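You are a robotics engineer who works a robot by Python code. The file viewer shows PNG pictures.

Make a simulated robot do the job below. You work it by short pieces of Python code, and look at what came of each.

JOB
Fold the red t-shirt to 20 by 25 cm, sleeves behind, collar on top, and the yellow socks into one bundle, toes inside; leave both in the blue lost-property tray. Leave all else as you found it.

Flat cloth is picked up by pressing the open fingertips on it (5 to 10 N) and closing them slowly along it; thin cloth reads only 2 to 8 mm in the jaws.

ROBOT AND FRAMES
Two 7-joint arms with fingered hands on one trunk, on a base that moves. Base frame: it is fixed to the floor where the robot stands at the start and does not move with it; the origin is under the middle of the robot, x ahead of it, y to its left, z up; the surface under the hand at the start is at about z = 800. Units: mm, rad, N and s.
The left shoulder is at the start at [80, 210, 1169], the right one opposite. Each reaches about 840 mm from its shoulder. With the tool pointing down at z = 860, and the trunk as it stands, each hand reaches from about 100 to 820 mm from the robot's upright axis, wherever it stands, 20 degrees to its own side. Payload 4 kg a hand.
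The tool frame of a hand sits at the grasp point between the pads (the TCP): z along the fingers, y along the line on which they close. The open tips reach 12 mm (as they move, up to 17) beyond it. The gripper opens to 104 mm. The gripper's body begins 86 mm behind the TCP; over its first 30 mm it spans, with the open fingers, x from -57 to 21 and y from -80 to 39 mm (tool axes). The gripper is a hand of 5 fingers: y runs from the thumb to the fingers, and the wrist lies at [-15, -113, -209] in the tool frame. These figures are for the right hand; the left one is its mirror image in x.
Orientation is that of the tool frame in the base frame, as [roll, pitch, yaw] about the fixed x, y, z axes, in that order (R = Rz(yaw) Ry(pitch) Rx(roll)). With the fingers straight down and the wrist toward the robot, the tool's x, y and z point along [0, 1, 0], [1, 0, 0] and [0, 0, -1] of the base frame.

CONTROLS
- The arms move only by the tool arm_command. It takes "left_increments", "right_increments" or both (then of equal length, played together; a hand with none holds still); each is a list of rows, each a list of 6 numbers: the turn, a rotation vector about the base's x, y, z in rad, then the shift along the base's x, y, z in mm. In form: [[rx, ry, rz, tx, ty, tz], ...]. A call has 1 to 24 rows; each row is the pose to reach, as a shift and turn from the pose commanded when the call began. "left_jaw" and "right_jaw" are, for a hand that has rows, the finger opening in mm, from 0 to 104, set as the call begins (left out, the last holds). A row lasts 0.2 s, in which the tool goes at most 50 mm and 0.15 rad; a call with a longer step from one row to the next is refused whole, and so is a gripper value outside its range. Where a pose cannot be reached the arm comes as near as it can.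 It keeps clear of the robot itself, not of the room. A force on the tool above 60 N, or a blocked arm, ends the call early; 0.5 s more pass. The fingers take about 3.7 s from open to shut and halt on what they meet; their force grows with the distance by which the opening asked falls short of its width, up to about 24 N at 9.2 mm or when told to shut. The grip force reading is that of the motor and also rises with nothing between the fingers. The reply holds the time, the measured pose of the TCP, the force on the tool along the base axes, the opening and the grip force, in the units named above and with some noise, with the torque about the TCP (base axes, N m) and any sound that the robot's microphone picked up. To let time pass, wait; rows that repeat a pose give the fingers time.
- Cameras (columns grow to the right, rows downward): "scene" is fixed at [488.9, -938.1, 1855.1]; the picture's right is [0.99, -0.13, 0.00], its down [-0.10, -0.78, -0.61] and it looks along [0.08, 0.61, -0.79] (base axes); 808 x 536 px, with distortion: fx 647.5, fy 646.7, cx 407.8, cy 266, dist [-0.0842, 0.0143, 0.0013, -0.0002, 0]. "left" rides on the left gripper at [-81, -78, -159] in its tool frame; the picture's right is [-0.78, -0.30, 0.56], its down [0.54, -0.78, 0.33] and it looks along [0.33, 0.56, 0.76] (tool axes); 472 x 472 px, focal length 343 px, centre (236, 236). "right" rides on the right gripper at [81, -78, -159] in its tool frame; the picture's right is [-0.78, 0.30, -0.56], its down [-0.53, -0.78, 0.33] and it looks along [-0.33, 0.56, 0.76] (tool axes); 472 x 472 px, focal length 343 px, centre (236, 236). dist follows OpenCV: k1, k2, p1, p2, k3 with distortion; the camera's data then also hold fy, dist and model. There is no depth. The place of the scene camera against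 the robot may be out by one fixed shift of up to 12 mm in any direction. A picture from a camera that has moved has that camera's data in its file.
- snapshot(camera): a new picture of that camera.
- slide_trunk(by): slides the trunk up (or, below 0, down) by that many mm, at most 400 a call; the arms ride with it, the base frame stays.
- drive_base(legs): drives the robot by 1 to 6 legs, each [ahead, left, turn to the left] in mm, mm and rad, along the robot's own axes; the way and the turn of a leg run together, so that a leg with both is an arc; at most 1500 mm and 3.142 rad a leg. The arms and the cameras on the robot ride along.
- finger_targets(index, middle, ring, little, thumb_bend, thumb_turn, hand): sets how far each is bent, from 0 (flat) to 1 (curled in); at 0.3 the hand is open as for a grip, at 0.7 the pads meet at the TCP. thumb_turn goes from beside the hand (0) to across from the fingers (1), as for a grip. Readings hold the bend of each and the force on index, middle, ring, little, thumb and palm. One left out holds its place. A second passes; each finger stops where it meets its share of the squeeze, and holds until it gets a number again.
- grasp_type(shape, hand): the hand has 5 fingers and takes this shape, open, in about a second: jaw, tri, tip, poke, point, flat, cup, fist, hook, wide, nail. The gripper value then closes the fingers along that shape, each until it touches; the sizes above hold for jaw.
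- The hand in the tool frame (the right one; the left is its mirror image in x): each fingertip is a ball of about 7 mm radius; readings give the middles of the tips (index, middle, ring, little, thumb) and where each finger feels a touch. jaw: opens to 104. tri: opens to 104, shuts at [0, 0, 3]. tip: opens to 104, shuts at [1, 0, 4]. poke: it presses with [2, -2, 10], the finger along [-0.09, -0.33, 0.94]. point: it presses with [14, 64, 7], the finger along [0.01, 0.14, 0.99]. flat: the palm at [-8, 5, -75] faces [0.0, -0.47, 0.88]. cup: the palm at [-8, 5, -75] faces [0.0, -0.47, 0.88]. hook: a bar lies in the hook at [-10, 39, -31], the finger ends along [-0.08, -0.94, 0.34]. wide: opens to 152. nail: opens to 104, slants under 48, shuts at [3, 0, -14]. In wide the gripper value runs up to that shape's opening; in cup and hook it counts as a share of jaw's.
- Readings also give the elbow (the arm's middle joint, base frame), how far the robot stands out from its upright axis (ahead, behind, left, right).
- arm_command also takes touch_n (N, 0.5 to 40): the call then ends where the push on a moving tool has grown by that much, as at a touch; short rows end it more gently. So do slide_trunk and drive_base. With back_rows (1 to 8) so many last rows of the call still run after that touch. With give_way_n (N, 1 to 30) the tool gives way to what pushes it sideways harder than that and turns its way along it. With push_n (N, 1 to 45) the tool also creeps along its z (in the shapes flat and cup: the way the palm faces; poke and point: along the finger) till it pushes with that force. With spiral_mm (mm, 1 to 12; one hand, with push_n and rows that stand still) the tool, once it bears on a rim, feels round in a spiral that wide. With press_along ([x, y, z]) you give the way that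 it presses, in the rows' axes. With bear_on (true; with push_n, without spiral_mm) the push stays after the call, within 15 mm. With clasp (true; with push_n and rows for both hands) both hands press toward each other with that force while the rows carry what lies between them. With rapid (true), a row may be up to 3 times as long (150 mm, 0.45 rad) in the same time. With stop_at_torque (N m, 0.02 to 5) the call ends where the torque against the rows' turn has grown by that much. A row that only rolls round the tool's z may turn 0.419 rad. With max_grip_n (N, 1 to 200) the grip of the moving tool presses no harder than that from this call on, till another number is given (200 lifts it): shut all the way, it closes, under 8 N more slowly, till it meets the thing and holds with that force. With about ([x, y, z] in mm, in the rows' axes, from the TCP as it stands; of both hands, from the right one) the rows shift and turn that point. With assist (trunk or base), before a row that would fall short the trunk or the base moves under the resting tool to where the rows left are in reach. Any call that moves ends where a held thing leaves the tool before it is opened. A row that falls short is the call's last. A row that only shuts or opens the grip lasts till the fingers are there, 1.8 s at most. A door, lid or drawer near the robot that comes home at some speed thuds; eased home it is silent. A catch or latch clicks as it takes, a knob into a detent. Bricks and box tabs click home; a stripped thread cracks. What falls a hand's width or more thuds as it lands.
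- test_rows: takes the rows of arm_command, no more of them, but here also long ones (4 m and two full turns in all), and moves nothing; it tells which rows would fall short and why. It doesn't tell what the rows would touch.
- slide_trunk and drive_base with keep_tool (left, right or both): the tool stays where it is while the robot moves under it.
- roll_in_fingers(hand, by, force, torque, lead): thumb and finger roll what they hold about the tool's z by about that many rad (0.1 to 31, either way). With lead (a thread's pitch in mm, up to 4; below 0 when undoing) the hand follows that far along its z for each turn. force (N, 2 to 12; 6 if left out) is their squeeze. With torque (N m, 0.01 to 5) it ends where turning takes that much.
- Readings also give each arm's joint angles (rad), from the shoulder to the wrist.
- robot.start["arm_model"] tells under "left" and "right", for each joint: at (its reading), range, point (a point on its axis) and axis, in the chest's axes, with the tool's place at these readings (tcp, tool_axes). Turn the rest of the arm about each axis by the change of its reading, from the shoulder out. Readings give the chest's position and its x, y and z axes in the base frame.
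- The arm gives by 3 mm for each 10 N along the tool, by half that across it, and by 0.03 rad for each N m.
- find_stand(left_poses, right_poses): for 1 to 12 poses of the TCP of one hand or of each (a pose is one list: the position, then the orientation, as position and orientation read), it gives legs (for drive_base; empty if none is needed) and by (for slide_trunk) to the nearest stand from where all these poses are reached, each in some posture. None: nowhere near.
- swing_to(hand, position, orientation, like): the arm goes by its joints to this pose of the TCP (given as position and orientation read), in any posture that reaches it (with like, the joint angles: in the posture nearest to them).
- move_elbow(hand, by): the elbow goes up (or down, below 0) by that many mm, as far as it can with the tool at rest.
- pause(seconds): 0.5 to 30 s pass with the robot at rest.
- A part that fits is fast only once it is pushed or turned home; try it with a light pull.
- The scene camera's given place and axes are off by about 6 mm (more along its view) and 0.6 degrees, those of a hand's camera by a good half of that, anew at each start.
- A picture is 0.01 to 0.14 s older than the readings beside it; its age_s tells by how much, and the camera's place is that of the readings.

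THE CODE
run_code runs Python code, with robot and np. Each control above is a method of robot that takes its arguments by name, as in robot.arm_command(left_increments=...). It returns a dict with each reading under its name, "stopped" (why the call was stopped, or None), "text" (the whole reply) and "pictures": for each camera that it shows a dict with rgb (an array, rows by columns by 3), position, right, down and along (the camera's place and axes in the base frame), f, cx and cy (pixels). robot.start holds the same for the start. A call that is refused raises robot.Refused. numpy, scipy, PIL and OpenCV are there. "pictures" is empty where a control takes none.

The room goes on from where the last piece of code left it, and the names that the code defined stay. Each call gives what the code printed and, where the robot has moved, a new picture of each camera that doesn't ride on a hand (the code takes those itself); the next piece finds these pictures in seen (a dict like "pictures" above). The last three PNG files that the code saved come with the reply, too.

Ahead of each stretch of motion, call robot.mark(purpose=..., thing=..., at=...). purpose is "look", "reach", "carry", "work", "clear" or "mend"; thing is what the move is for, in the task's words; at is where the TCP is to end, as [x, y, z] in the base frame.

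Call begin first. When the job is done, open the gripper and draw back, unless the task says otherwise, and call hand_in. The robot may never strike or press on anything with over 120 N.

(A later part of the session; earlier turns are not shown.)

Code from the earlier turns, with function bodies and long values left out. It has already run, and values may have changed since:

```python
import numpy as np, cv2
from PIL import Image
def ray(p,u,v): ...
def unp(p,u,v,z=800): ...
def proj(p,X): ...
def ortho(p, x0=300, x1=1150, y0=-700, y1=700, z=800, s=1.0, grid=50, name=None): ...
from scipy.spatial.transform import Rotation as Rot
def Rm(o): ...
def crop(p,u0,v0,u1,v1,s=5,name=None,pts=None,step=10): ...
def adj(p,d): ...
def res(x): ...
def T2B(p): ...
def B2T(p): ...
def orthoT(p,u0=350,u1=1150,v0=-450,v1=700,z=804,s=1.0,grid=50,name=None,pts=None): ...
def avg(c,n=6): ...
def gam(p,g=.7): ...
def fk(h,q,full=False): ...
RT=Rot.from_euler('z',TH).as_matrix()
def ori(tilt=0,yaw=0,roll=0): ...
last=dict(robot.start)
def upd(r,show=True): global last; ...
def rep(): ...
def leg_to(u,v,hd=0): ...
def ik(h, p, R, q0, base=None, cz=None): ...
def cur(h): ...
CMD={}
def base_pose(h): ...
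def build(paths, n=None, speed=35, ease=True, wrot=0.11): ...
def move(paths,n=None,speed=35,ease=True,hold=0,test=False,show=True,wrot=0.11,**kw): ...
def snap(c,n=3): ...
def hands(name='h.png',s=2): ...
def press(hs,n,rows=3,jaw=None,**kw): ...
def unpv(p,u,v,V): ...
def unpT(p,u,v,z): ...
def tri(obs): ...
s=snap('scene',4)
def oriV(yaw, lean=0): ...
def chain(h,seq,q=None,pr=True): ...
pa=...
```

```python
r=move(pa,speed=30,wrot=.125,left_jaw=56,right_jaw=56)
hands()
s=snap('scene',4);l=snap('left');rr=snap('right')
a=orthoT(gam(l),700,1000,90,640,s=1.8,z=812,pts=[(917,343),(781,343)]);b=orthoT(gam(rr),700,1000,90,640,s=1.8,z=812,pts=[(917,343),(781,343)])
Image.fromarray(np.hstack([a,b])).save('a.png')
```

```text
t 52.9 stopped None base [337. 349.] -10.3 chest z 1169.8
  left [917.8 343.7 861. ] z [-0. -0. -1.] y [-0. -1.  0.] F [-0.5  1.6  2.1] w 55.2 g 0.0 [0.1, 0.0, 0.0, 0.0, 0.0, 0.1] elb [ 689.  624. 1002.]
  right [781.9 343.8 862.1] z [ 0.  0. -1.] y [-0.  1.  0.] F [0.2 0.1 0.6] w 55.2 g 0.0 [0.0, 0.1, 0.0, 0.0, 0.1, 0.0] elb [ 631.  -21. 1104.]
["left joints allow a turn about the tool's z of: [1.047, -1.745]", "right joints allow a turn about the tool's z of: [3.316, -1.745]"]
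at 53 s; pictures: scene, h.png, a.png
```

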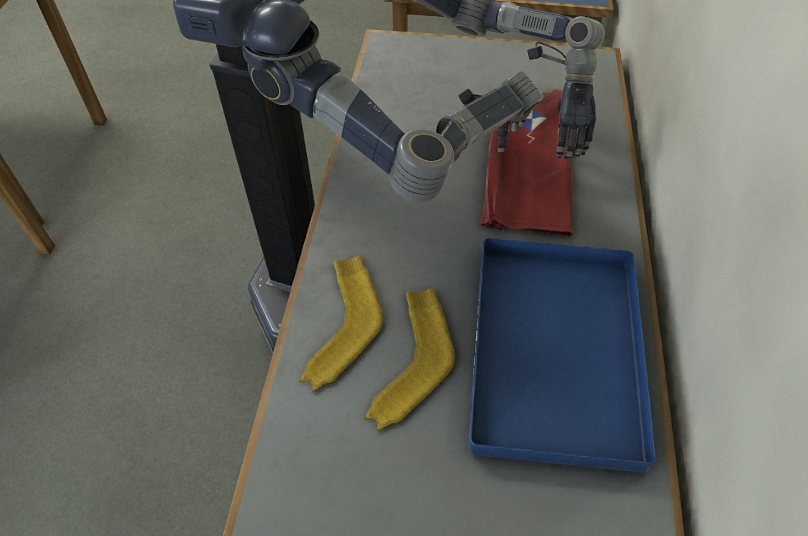

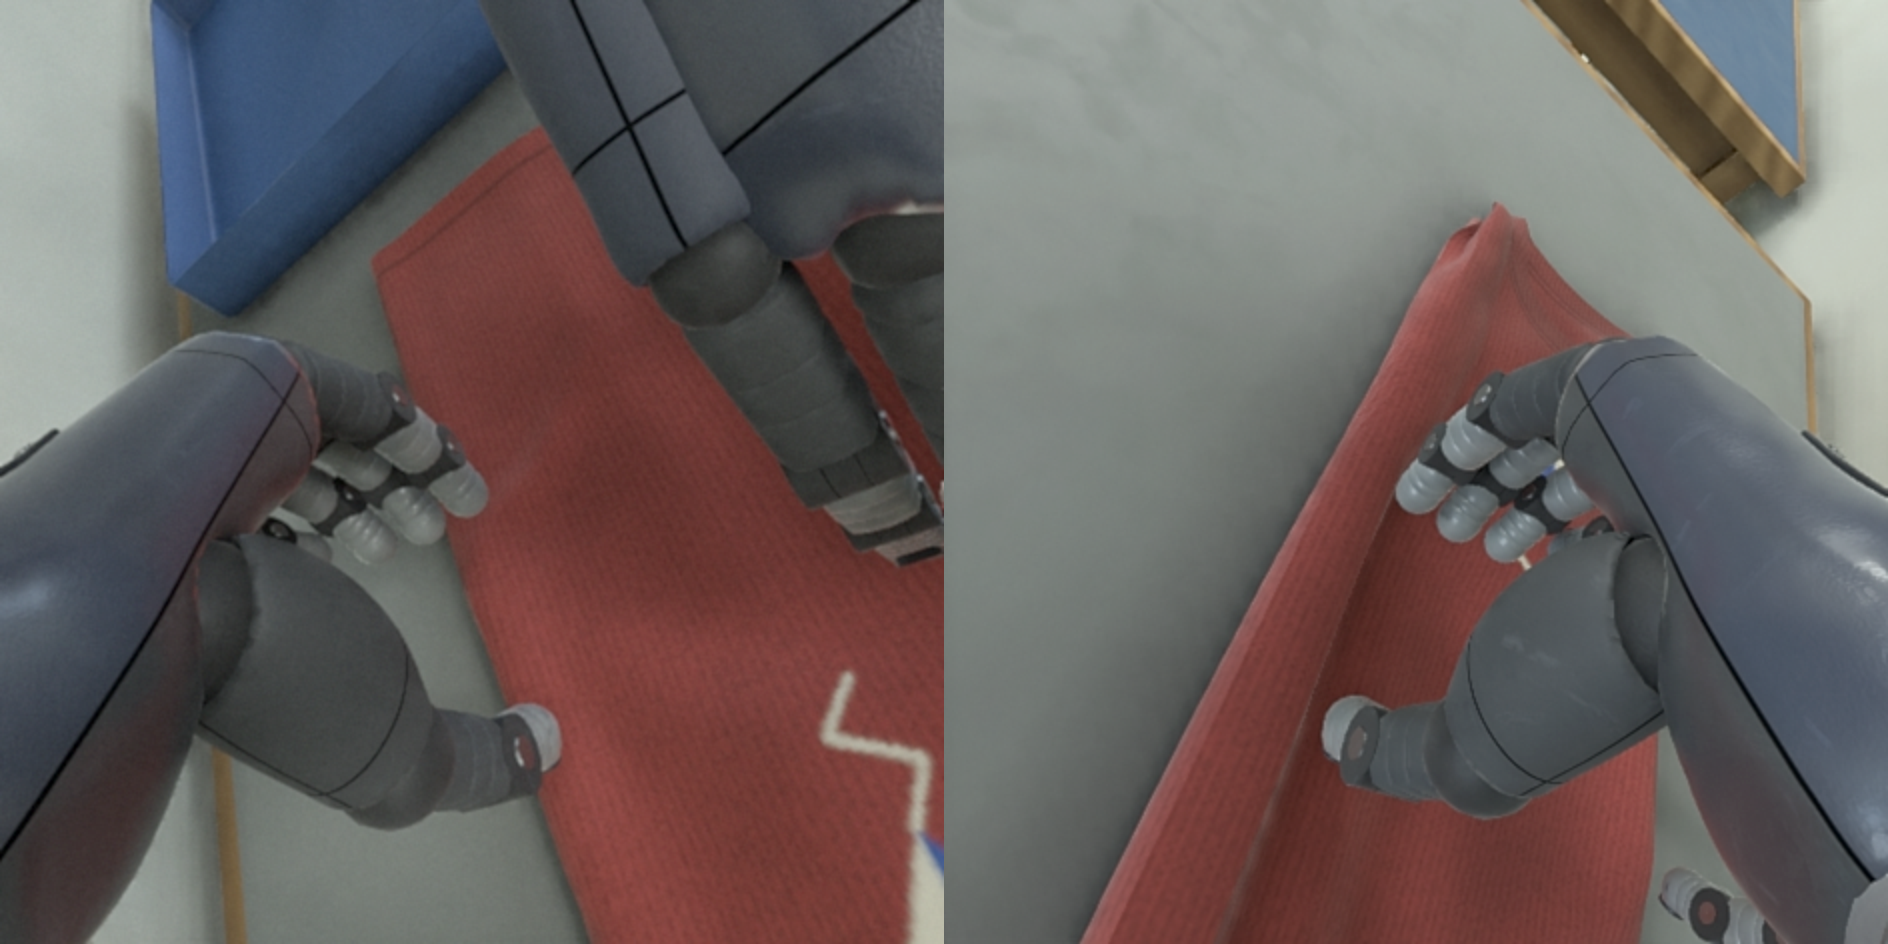

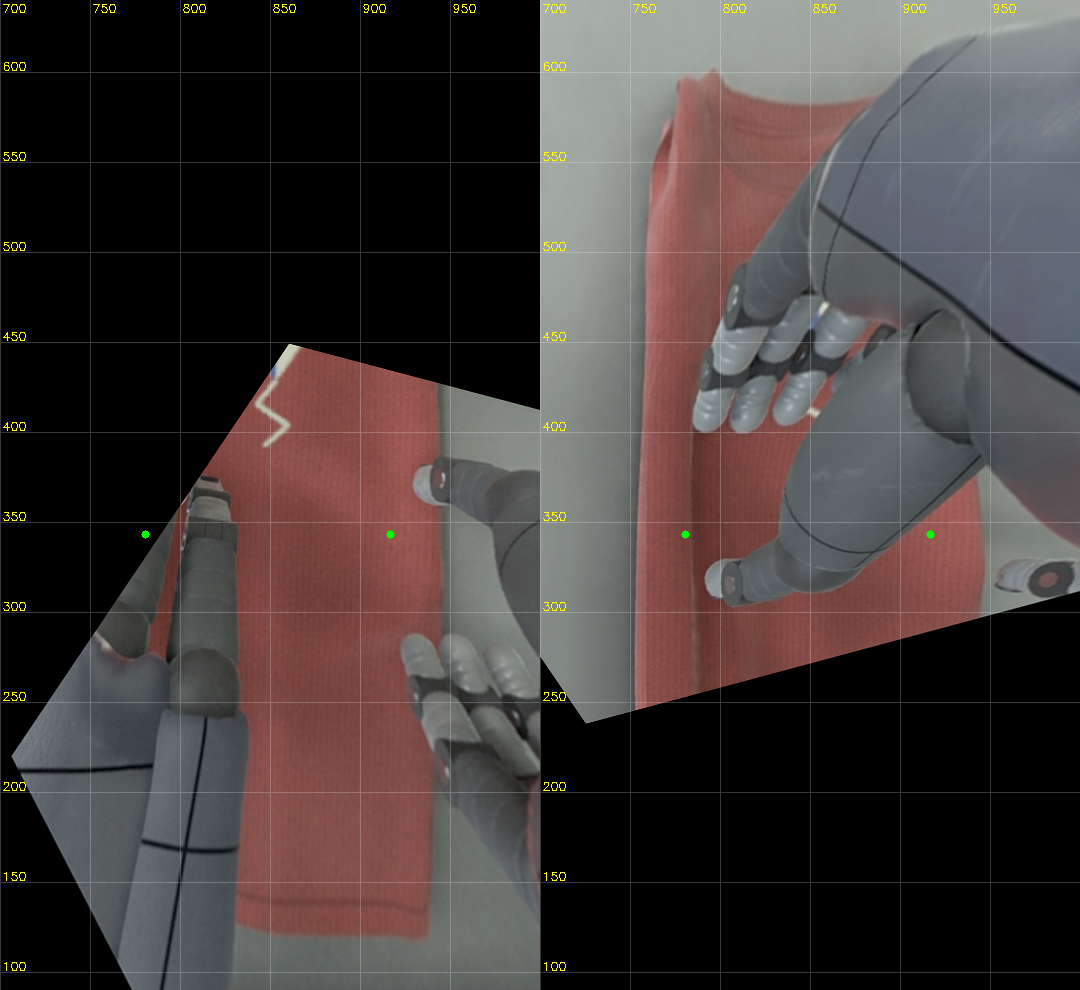

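```python
r=move({'left':[((917,341,828),None)],'right':[((777,341,828),None)]},n=4,ease=False,show=False)
r=move({'left':[((917,341,812),None)],'right':[((777,341,812),None)]},n=5,ease=False,touch_n=6)
r=press(['left','right'],8,3)
hands()
```

```text
["left joints allow a turn about the tool's z of: [0.873, -1.745]", "right joints allow a turn about the tool's z of: [0.349, -1.745]"]
t 55.8 stopped stopped in row 5 (right hand): the force on the tool changed by as much as was asked; the commanded pose now lies on the row's line, as far along as the tool got base [337. 349.] -10.3 chest z 1170.0
  left [917.9 341.2 815.6] z [-0. -0. -1.] y [-0. -1.  0.] F [-0.5  1.6  2.9] w 55.7 g 0.0 [0.0, 0.1, 0.1, 0.0, 0.0, 0.0] elb [680. 616. 986.]
  right [777.8 342.2 815.7] z [ 0.  0. -1.] y [0. 1. 0.] F [-0.6 -0.5  3.7] w 56.0 g 0.0 [0.0, 0.0, 0.0, 0.1, 0.0, 0.0] elb [ 624.  -17. 1079.]
["left joints allow a turn about the tool's z of: [0.873, -1.745]", "right joints allow a turn about the tool's z of: [0.349, -1.745]", "stopped in row 5 (right hand): the force on the tool changed by as much as was asked; the commanded pose now lies on the row's line, as far along as the tool got"]
t 56.9 stopped None base [337. 349.] -10.3 chest z 1170.1
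  left [917.8 341.5 815.1] z [ 0.   -0.01 -1.  ] y [-0.   -1.    0.01] F [-2.5 -0.1  7.1] w 56.0 g 0.0 [0.0, 0.0, 0.0, 0.1, 0.0, 0.0] elb [679. 616. 986.]
  right [777.9 342.8 815.3] z [ 0.    0.01 -1.  ] y [0.   1.   0.01] F [-0.8  0.3  7.8] w 53.5 g 3.7 [0.0, 0.0, 0.1, 0.0, 0.1, 0.0] elb [ 624.  -16. 1078.]
[]
at 57 s; pictures: scene, h.png
```

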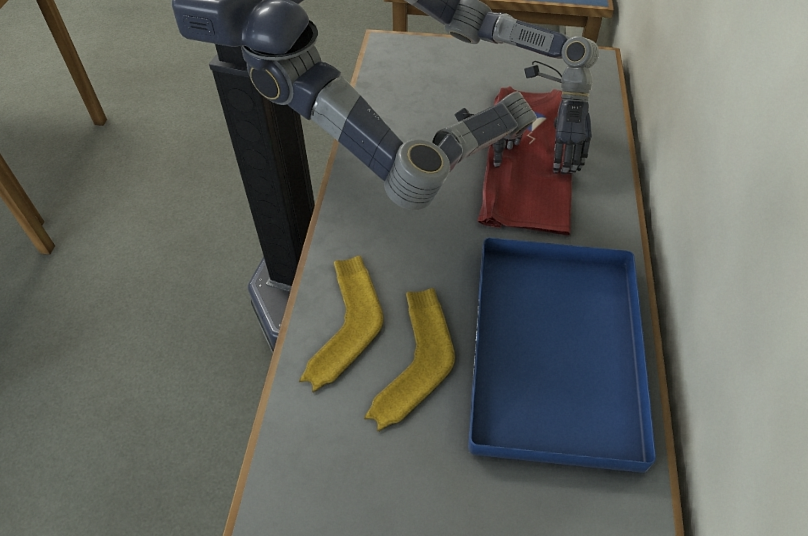

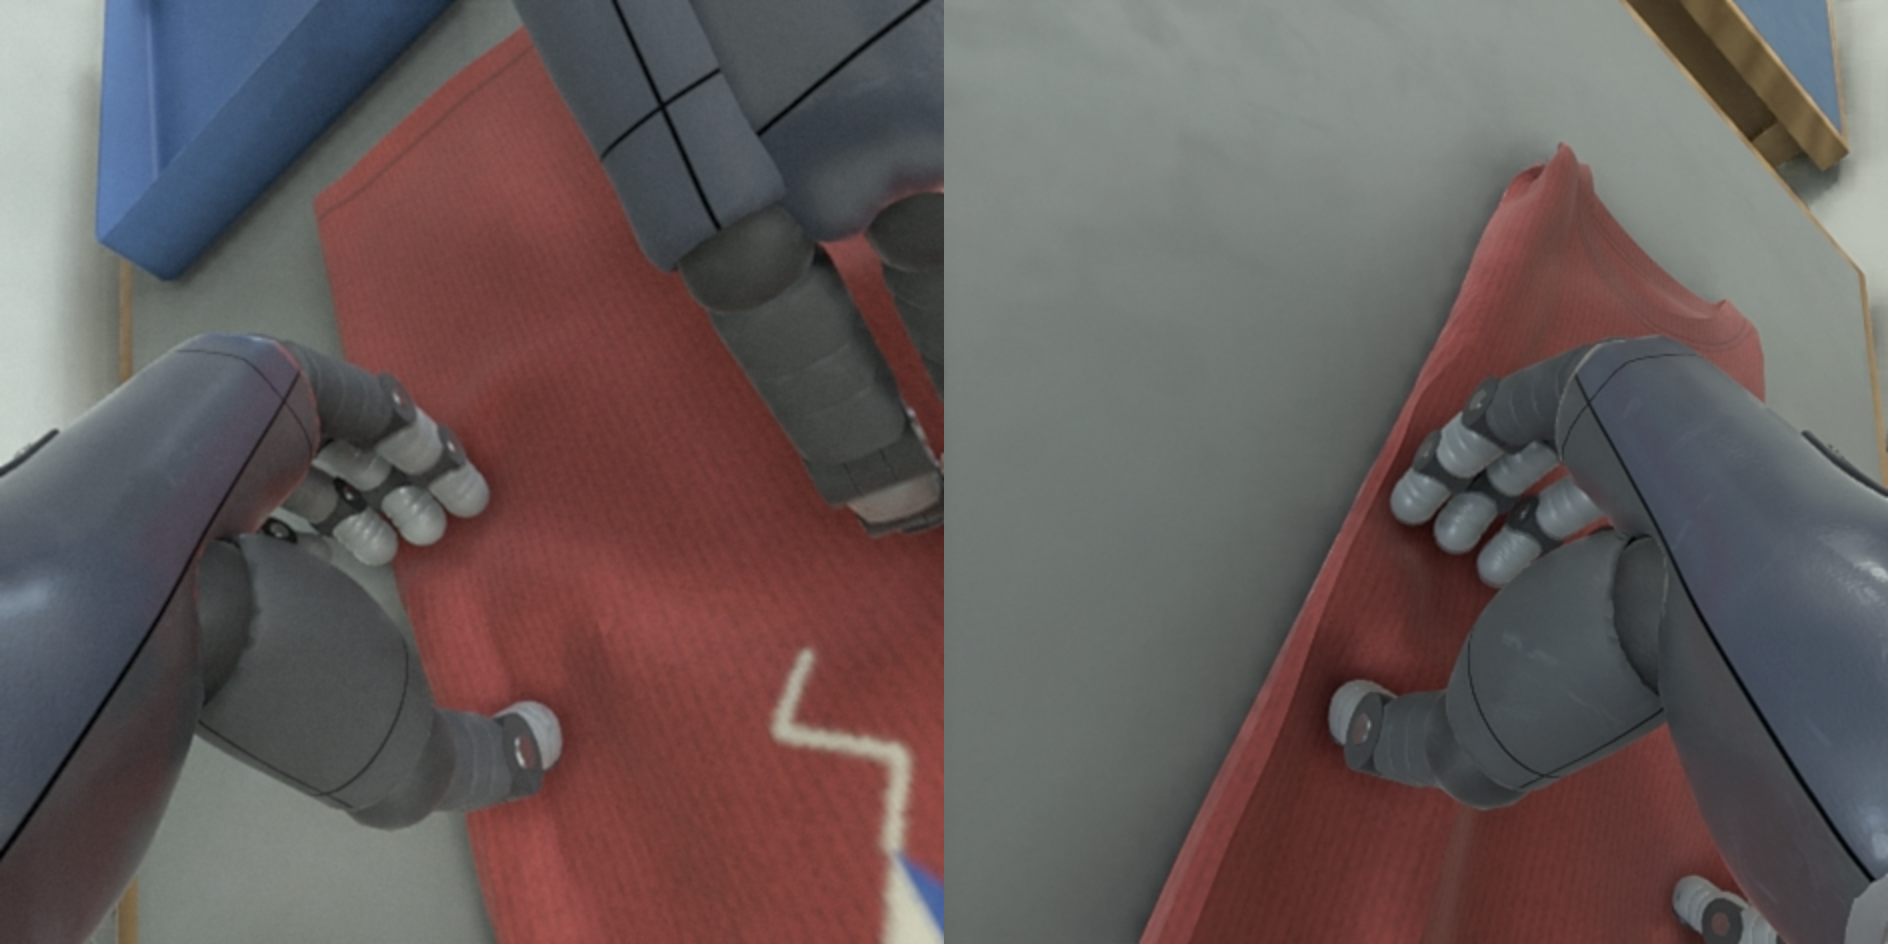

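```python
r=press(['left','right'],8,11,jaw=0)
print(last['left_fingertips'],last['right_fingertips'])
hands()
s=snap('scene',4)
crop(gam(s),440,20,660,260,4,'a.png')
```

```text
t 62.6 stopped None base [337. 349.] -10.3 chest z 1170.1
  left [917.8 341.2 815.3] z [ 0. -0. -1.] y [-0. -1.  0.] F [-0.1  0.9  7.3] w 0.0 g 24.4 [0.1, 0.0, 0.0, 0.0, 0.0, 0.0] elb [680. 615. 986.]
  right [778.3 343.1 815.2] z [ 0.01  0.01 -1.  ] y [0.   1.   0.01] F [0.8 1.  8.9] w 7.8 g 24.0 [0.1, 0.0, 0.0, 0.0, 0.1, 0.0] elb [ 624.  -17. 1076.]
[]
[[-6.4, 3.2, 4.3], [12.4, 2.1, 4.1], [28.2, -0.1, 0.4], [42.6, 2.5, -12.5], [1.2, -13.9, 3.5]] [[7.2, 12.5, 4.5], [-11.7, 10.3, 3.7], [-27.4, 5.6, 1.2], [-41.7, 5.9, -12.2], [2.7, -5.8, -0.2]]
at 63 s; pictures: scene, h.png, a.png
```

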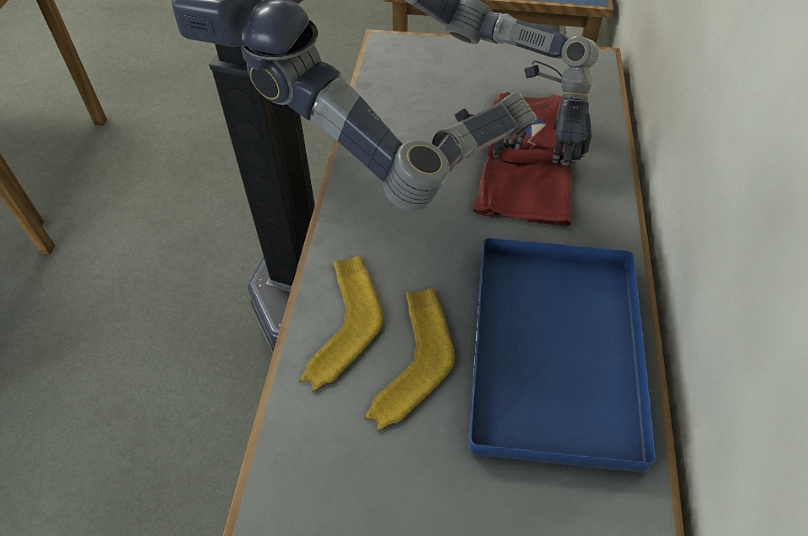

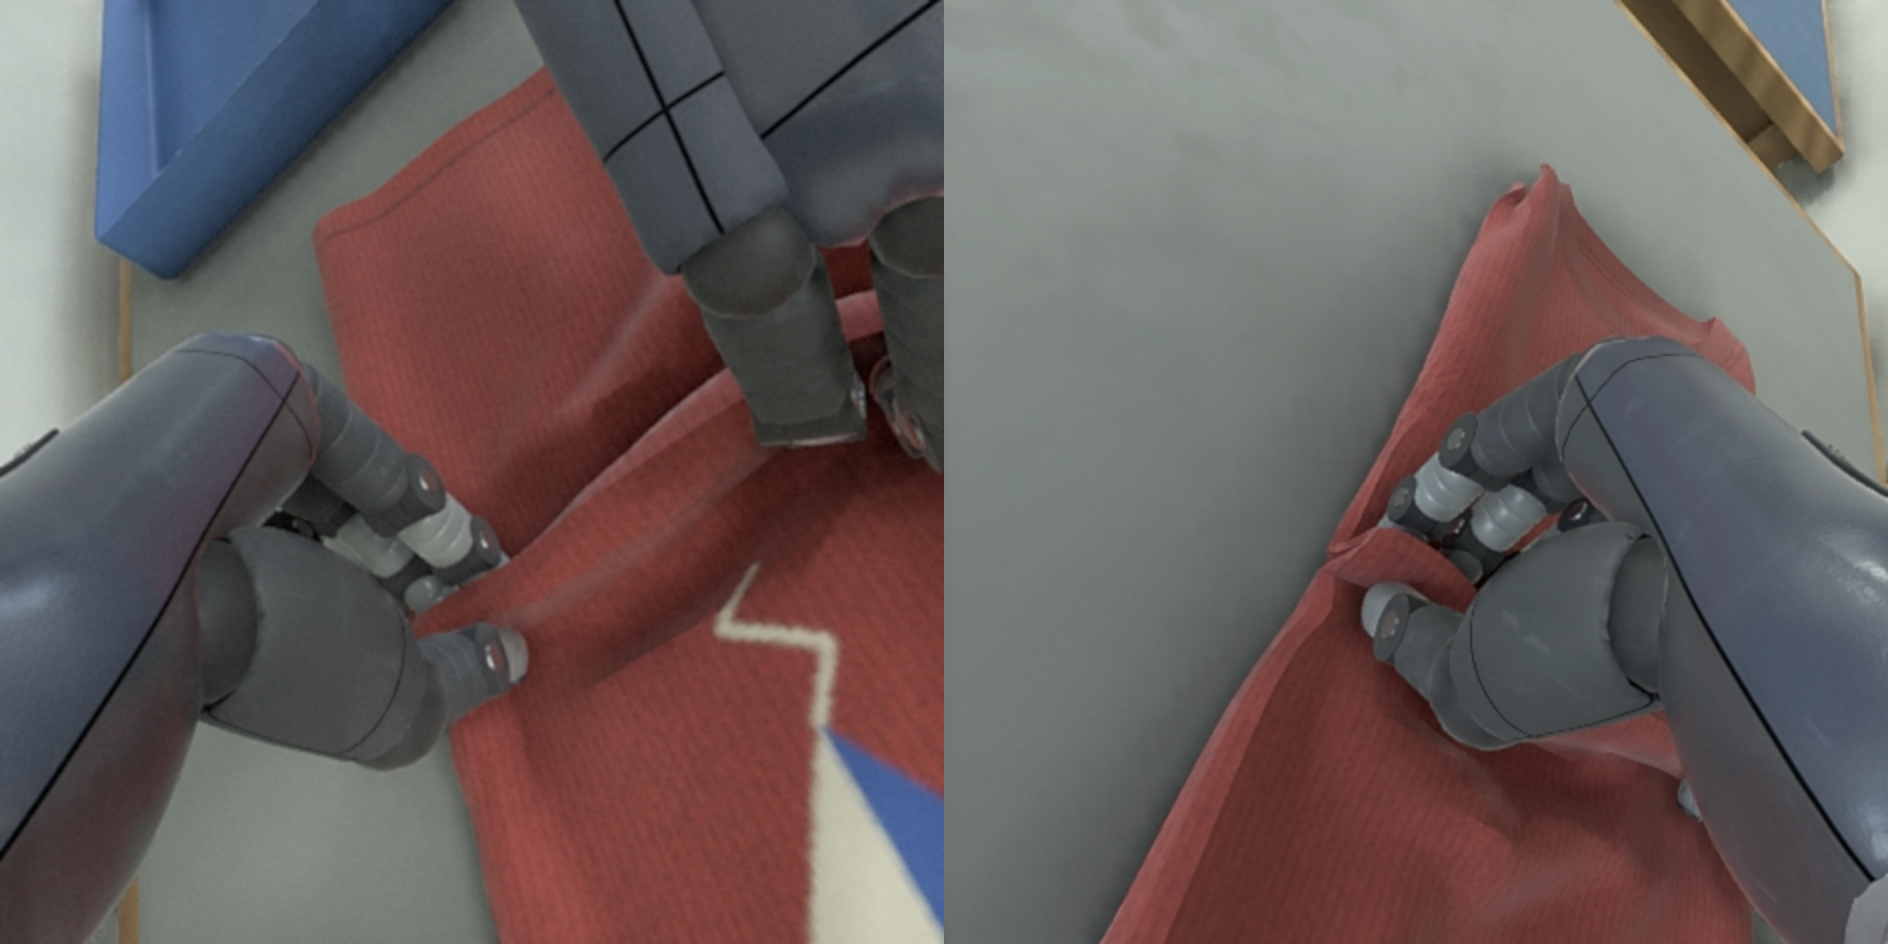

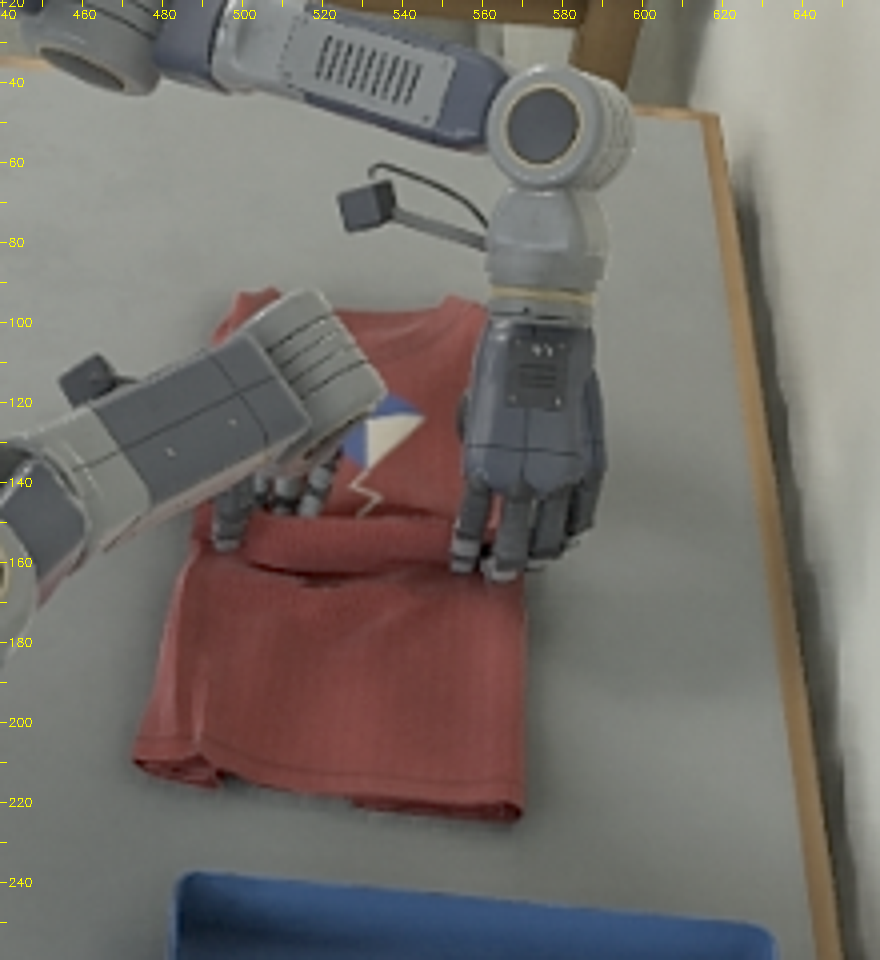

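```python
robot.mark(purpose='work',thing='red t-shirt',at=list(T2B([935,385,1060])))
pa={'left':[((922,375,900),None),((934,390,1062),None)],'right':[((780,375,900),None),((791,390,1062),None)]}
move(pa,speed=20,test=True)
r=move(pa,speed=20,hold=1)
hands()
s=snap('scene',4)
crop(gam(s),440,0,660,240,4,'a.png')
```

```text
15 rows: every row is in reach
left fingertips at the last pose, as now bent (base frame): [[995.0, 141.0, 1054.0], [1013.0, 137.0, 1054.0], [1029.0, 135.0, 1058.0], [1043.0, 130.0, 1070.0], [1006.0, 156.0, 1055.0]]
right fingertips at the last pose, as now bent (base frame): [[858.0, 192.0, 1053.0], [877.0, 184.0, 1053.0], [891.0, 176.0, 1056.0], [906.0, 172.0, 1069.0], [858.0, 173.0, 1057.0]]
t 66.6 stopped None base [337. 349.] -10.3 chest z 1169.5
  left [ 933.7  390.7 1058.3] z [-0. -0. -1.] y [-0. -1.  0.] F [-0.1  1.8  1.2] w 0.0 g 23.7 [0.0, 0.0, 0.1, 0.1, 0.0, 0.1] elb [ 732.  635. 1102.]
  right [ 790.2  389.2 1057.2] z [ 0.  0. -1.] y [-0.  1.  0.] F [ 0.2  1.2 -1.4] w 1.1 g 24.0 [0.0, 0.0, 0.0, 0.0, 0.0, 0.0] elb [ 655.   20. 1205.]
["left joints allow a turn about the tool's z of: [0.698, -1.92]", "right joints allow a turn about the tool's z of: [0.698, -1.047]"]
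at 67 s; pictures: scene, h.png, a.png
```

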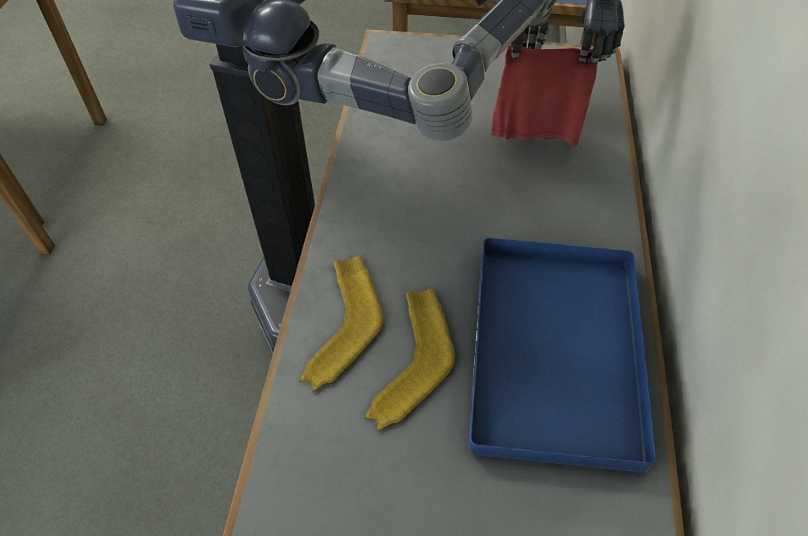

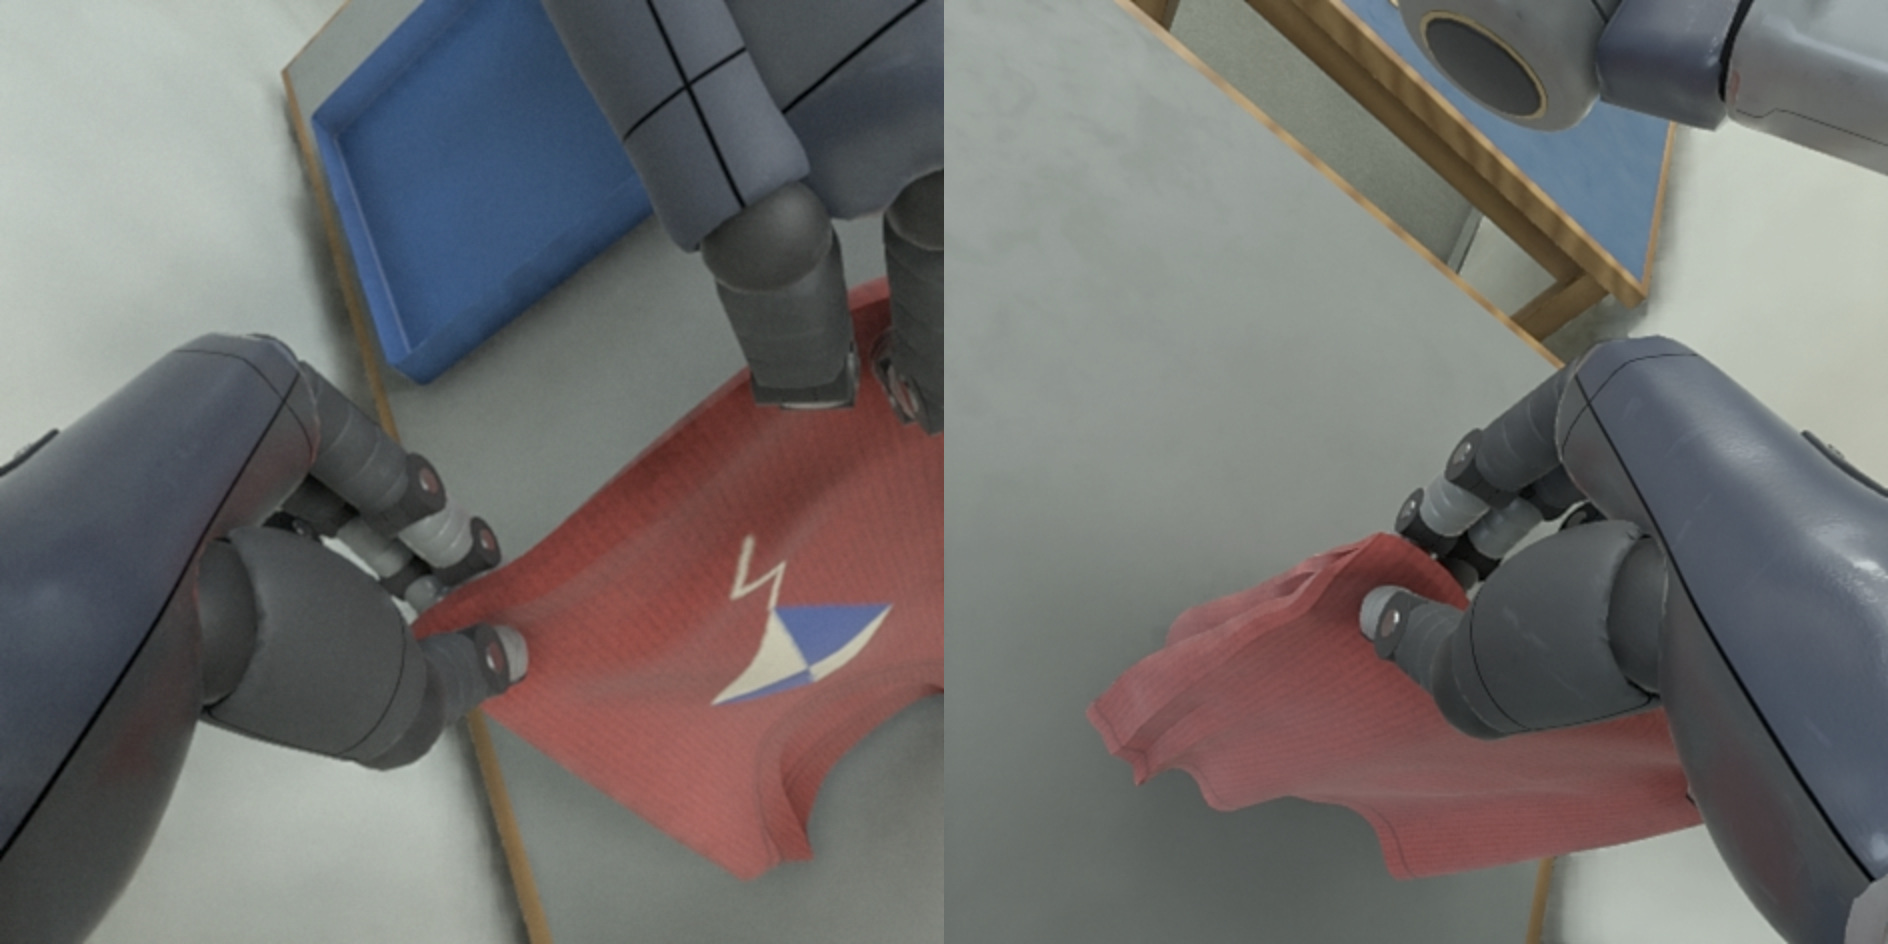

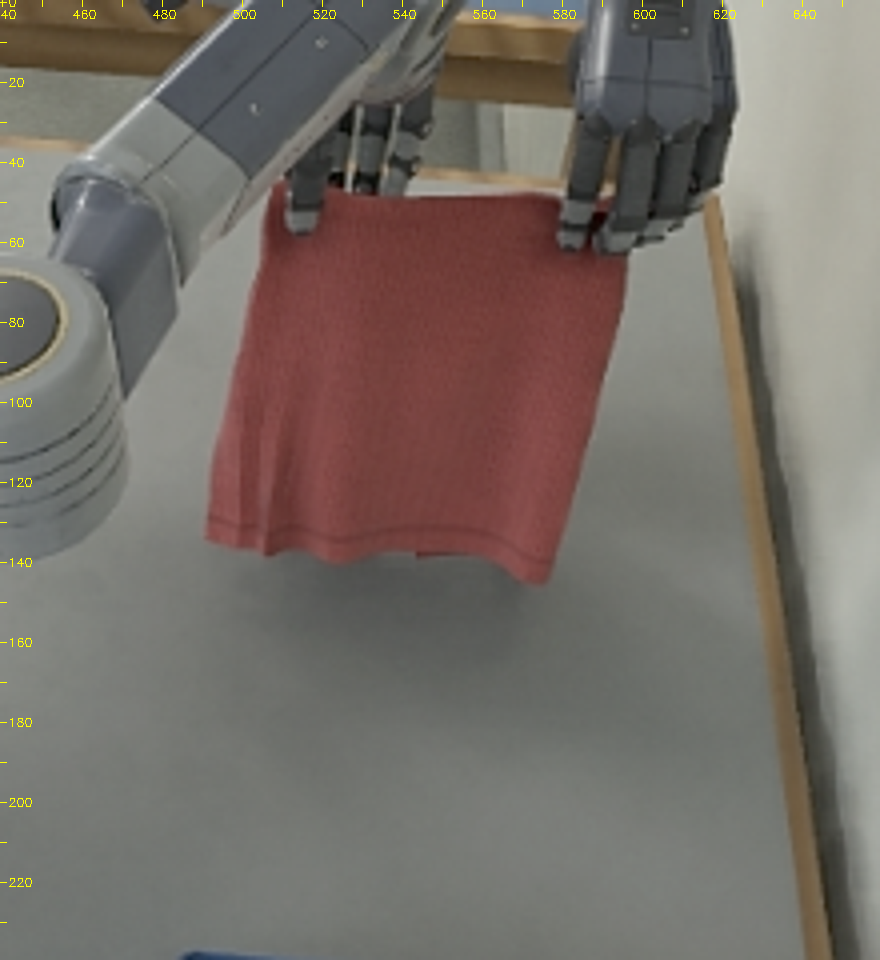

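```python
l=snap('left');rr=snap('right')
print(tri([(s,491,134.5),(rr,73,356)]));print(tri([(s,575,145),(rr,225.5,439)]))
print('collar',unpv(l,405,429,405),unpv(l,375,439,405))
for b3 in((365,-120,-10),(365,-160,-10)):
    for h,yw,u in(('left',-90,962),('right',90,819)):
        chain(h,[(b3,1169,(u,110,1058),oriV(yw)),(b3,1169,(u,40,1000),oriV(yw,8)),(b3,1169,(u,-100,900),oriV(yw,20)),(b3,1169,(u,-200,838),oriV(yw,30))])
    print()
```

```text
(array([756.938, 356.443, 855.041]), [array([-0.4,  0. ]), array([1.1, 0.3])])
(array([945.806, 345.598, 851.457]), [array([-1.6,  1. ]), array([ 3.8, -0. ])])
collar [ 174.925  405.    4551.262] [-182.501  405.    4908.812]
  left (365, -120, -10) (962, 110, 1058) [ 0.74  1.43 -0.71  0.85  1.53 -1.95 -1.24] err 0.0 elb [ 719.  243. 1113.]
  left (365, -120, -10) (962, 40, 1000) [ 0.64  1.32 -0.83  1.01  1.41 -1.82 -1.1 ] err 0.0 elb [ 728.  216. 1083.]
  left (365, -120, -10) (962, -100, 900) [ 0.29  1.24 -1.01  0.92  1.2  -1.6  -0.9 ] err 0.0 elb [ 754.  123. 1062.]
  left (365, -120, -10) (962, -200, 838) [-0.16  1.31 -1.08  0.4   1.12 -1.43 -0.9 ] err 0.0 elb [ 755.   -4. 1084.]
  right (365, -120, -10) (819, 110, 1058) [-0.5   1.72 -1.46  0.66  1.93 -1.21 -0.6 ] err 0.0 elb [ 692. -263. 1212.]
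  right (365, -120, -10) (819, 40, 1000) [-0.14  1.54 -1.44  1.09  1.91 -1.   -0.62] err 0.0 elb [ 703. -370. 1158.]
  right (365, -120, -10) (819, -100, 900) [ 0.37  1.15 -1.44  1.33  1.96 -0.97 -1.08] err 0.0 elb [ 628. -497. 1044.]
  right (365, -120, -10) (819, -200, 838) [ 0.61  0.92 -1.39  1.15  2.09 -1.21 -1.54] err 0.0 elb [ 558. -520.  984.]

  left (365, -160, -10) (962, 110, 1058) [ 0.8   1.48 -0.78  0.75  1.58 -1.96 -1.35] err 0.0 elb [ 710.  220. 1129.]
  left (365, -160, -10) (962, 40, 1000) [ 0.72  1.35 -0.88  0.98  1.47 -1.83 -1.18] err 0.0 elb [ 717.  199. 1093.]
  left (365, -160, -10) (962, -100, 900) [ 0.41  1.24 -1.07  0.98  1.25 -1.6  -0.94] err 0.0 elb [ 747.  115. 1064.]
  left (365, -160, -10) (962, -200, 838) [ 0.    1.27 -1.15  0.59  1.16 -1.47 -0.87] err 0.0 elb [ 761.    3. 1074.]
  right (365, -160, -10) (819, 110, 1058) [-0.69  1.72 -1.46  0.41  1.93 -1.23 -0.68] err 0.0 elb [ 673. -251. 1213.]
  right (365, -160, -10) (819, 40, 1000) [-0.27  1.55 -1.44  0.97  1.91 -0.99 -0.62] err 0.0 elb [ 705. -371. 1161.]
  right (365, -160, -10) (819, -100, 900) [ 0.26  1.16 -1.44  1.29  1.94 -0.91 -1.03] err 0.0 elb [ 645. -512. 1047.]
  right (365, -160, -10) (819, -200, 838) [ 0.53  0.9  -1.38  1.17  2.06 -1.12 -1.49] err 0.0 elb [ 570. -546.  981.]
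at 67 s; pictures: none, as the robot has not moved
```

```python
robot.mark(purpose='carry',thing='red t-shirt',at=list(T2B([965,-200,832])))
r=upd(robot.drive_base(legs=[leg_to(366,80,-10.3)]));CMD.clear()
if not r['stopped']:
    r=upd(robot.drive_base(legs=[leg_to(368,-135,-10.3)],keep_tool='both'))
hands()
s=snap('scene',4)
crop(gam(s),440,80,700,330,4,'a.png')
```

```text
t 69.1 stopped None base [364.  83.] -10.8 chest z 1169.4
  left [ 962.3  119.  1057.9] z [-0. -0. -1.] y [-0.01 -1.    0.  ] F [-0.   0.8 -2.6] w 0.0 g 24.3 [0.0, 0.0, 0.1, 0.1, 0.0, 0.0] elb [ 761.  366. 1102.]
  right [ 818.9  118.2 1057.2] z [ 0.  0. -1.] y [0.01 1.   0.  ] F [1.4 1.3 0.4] w 1.1 g 23.8 [0.1, 0.0, 0.0, 0.0, 0.1, 0.0] elb [ 681. -249. 1205.]
t 74.1 stopped None base [ 368. -133.] -10.3 chest z 1168.7
  left [ 963.8  118.8 1057.6] z [-0.   -0.01 -1.  ] y [-0.01 -1.    0.01] F [ 0.2 -0.3  0.7] w 0.0 g 23.7 [0.0, 0.1, 0.0, 0.0, 0.0, 0.0] elb [ 720.  237. 1110.]
  right [ 820.7  118.9 1057. ] z [-0.  0. -1.] y [0.01 1.   0.  ] F [ 0.8 -0.9  0. ] w 1.1 g 24.2 [0.0, 0.1, 0.0, 0.1, 0.1, 0.0] elb [ 690. -255. 1211.]
at 75 s; pictures: scene, h.png, a.png
```

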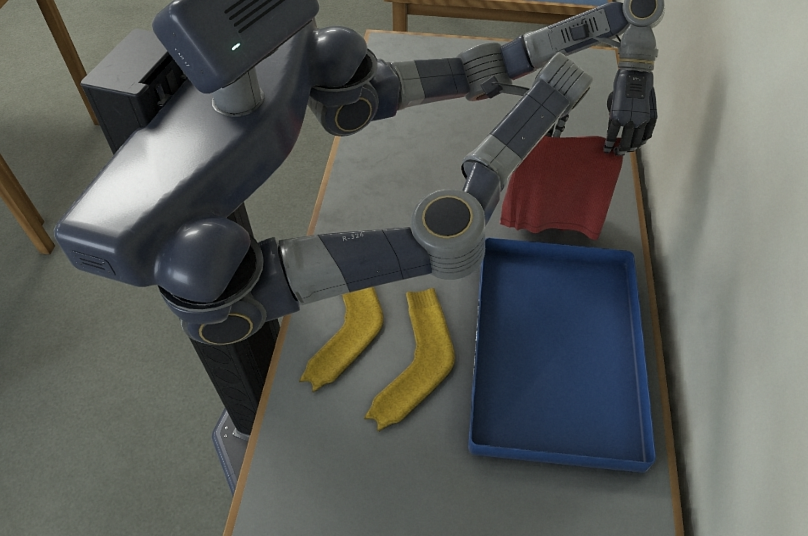

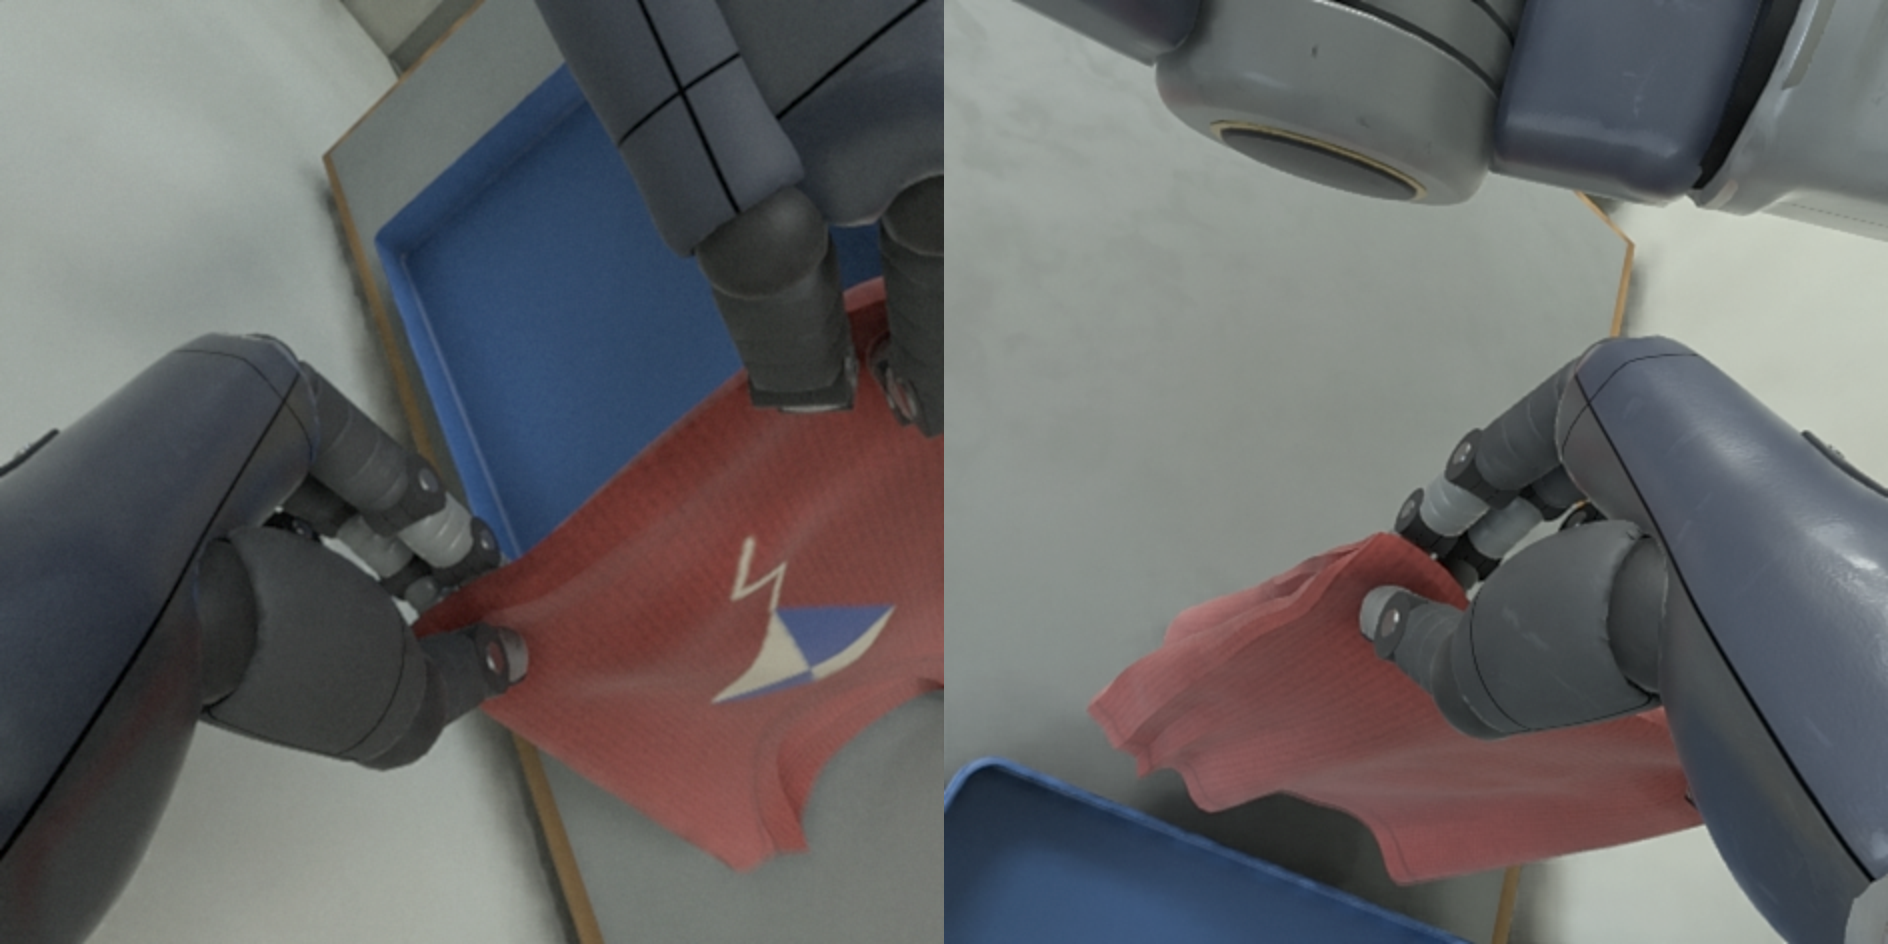

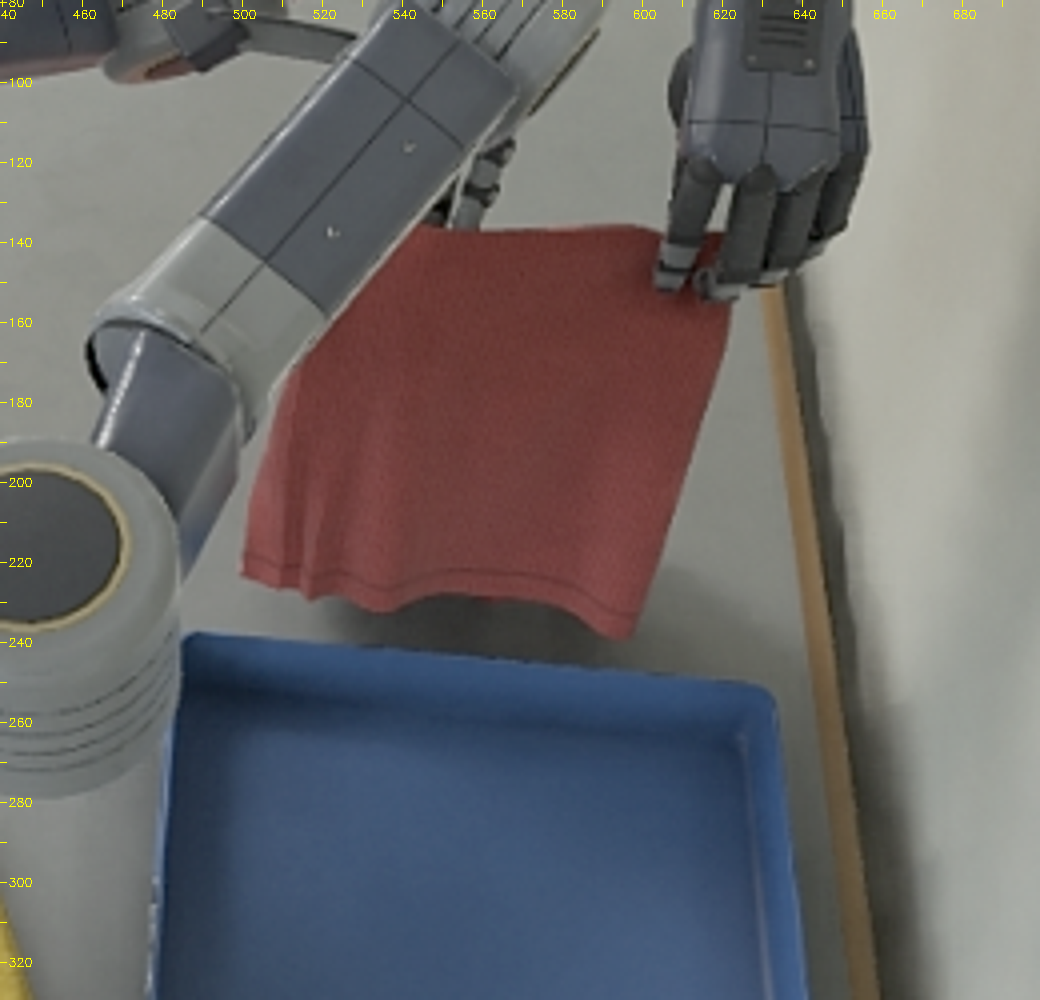

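```python
pa={h:[((u,108,1026),oriV(yw,2)),((u,20,988),oriV(yw,9)),((u,-95,908),oriV(yw,20))] for h,u,yw in(('left',964,-90),('right',821,90))}
move(pa,speed=18,test=True)
r=move(pa,speed=18)
hands()
s=snap('scene',4)
crop(gam(s),440,150,700,400,4,'a.png')
```

```text
17 rows: every row is in reach
left fingertips at the last pose, as now bent (base frame): [[901.0, -335.0, 903.0], [919.0, -341.0, 902.0], [935.0, -343.0, 908.0], [948.0, -352.0, 919.0], [912.0, -322.0, 910.0]]
right fingertips at the last pose, as now bent (base frame): [[770.0, -285.0, 908.0], [784.0, -293.0, 907.0], [798.0, -303.0, 909.0], [811.0, -311.0, 921.0], [767.0, -304.0, 905.0]]
t 79.5 stopped None base [ 368. -133.] -10.3 chest z 1168.9
  left [963.4 -95.2 908.3] z [ 0.    0.34 -0.94] y [ 0.   -0.94 -0.34] F [-0.   2.5  0.9] w 0.0 g 23.5 [0.0, 0.0, 0.0, 0.1, 0.0, 0.0] elb [ 760.  138. 1074.]
  right [820.4 -95.5 908.6] z [-0.    0.34 -0.94] y [0.   0.94 0.34] F [ 1.4  0.3 -1. ] w 0.6 g 23.4 [0.0, 0.0, 0.1, 0.0, 0.1, 0.0] elb [ 641. -504. 1047.]
["left joints allow a turn about the tool's z of: [0.873, -1.745]", "right joints allow a turn about the tool's z of: [0.524, -1.745]"]
at 80 s; pictures: scene, h.png, a.png
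```

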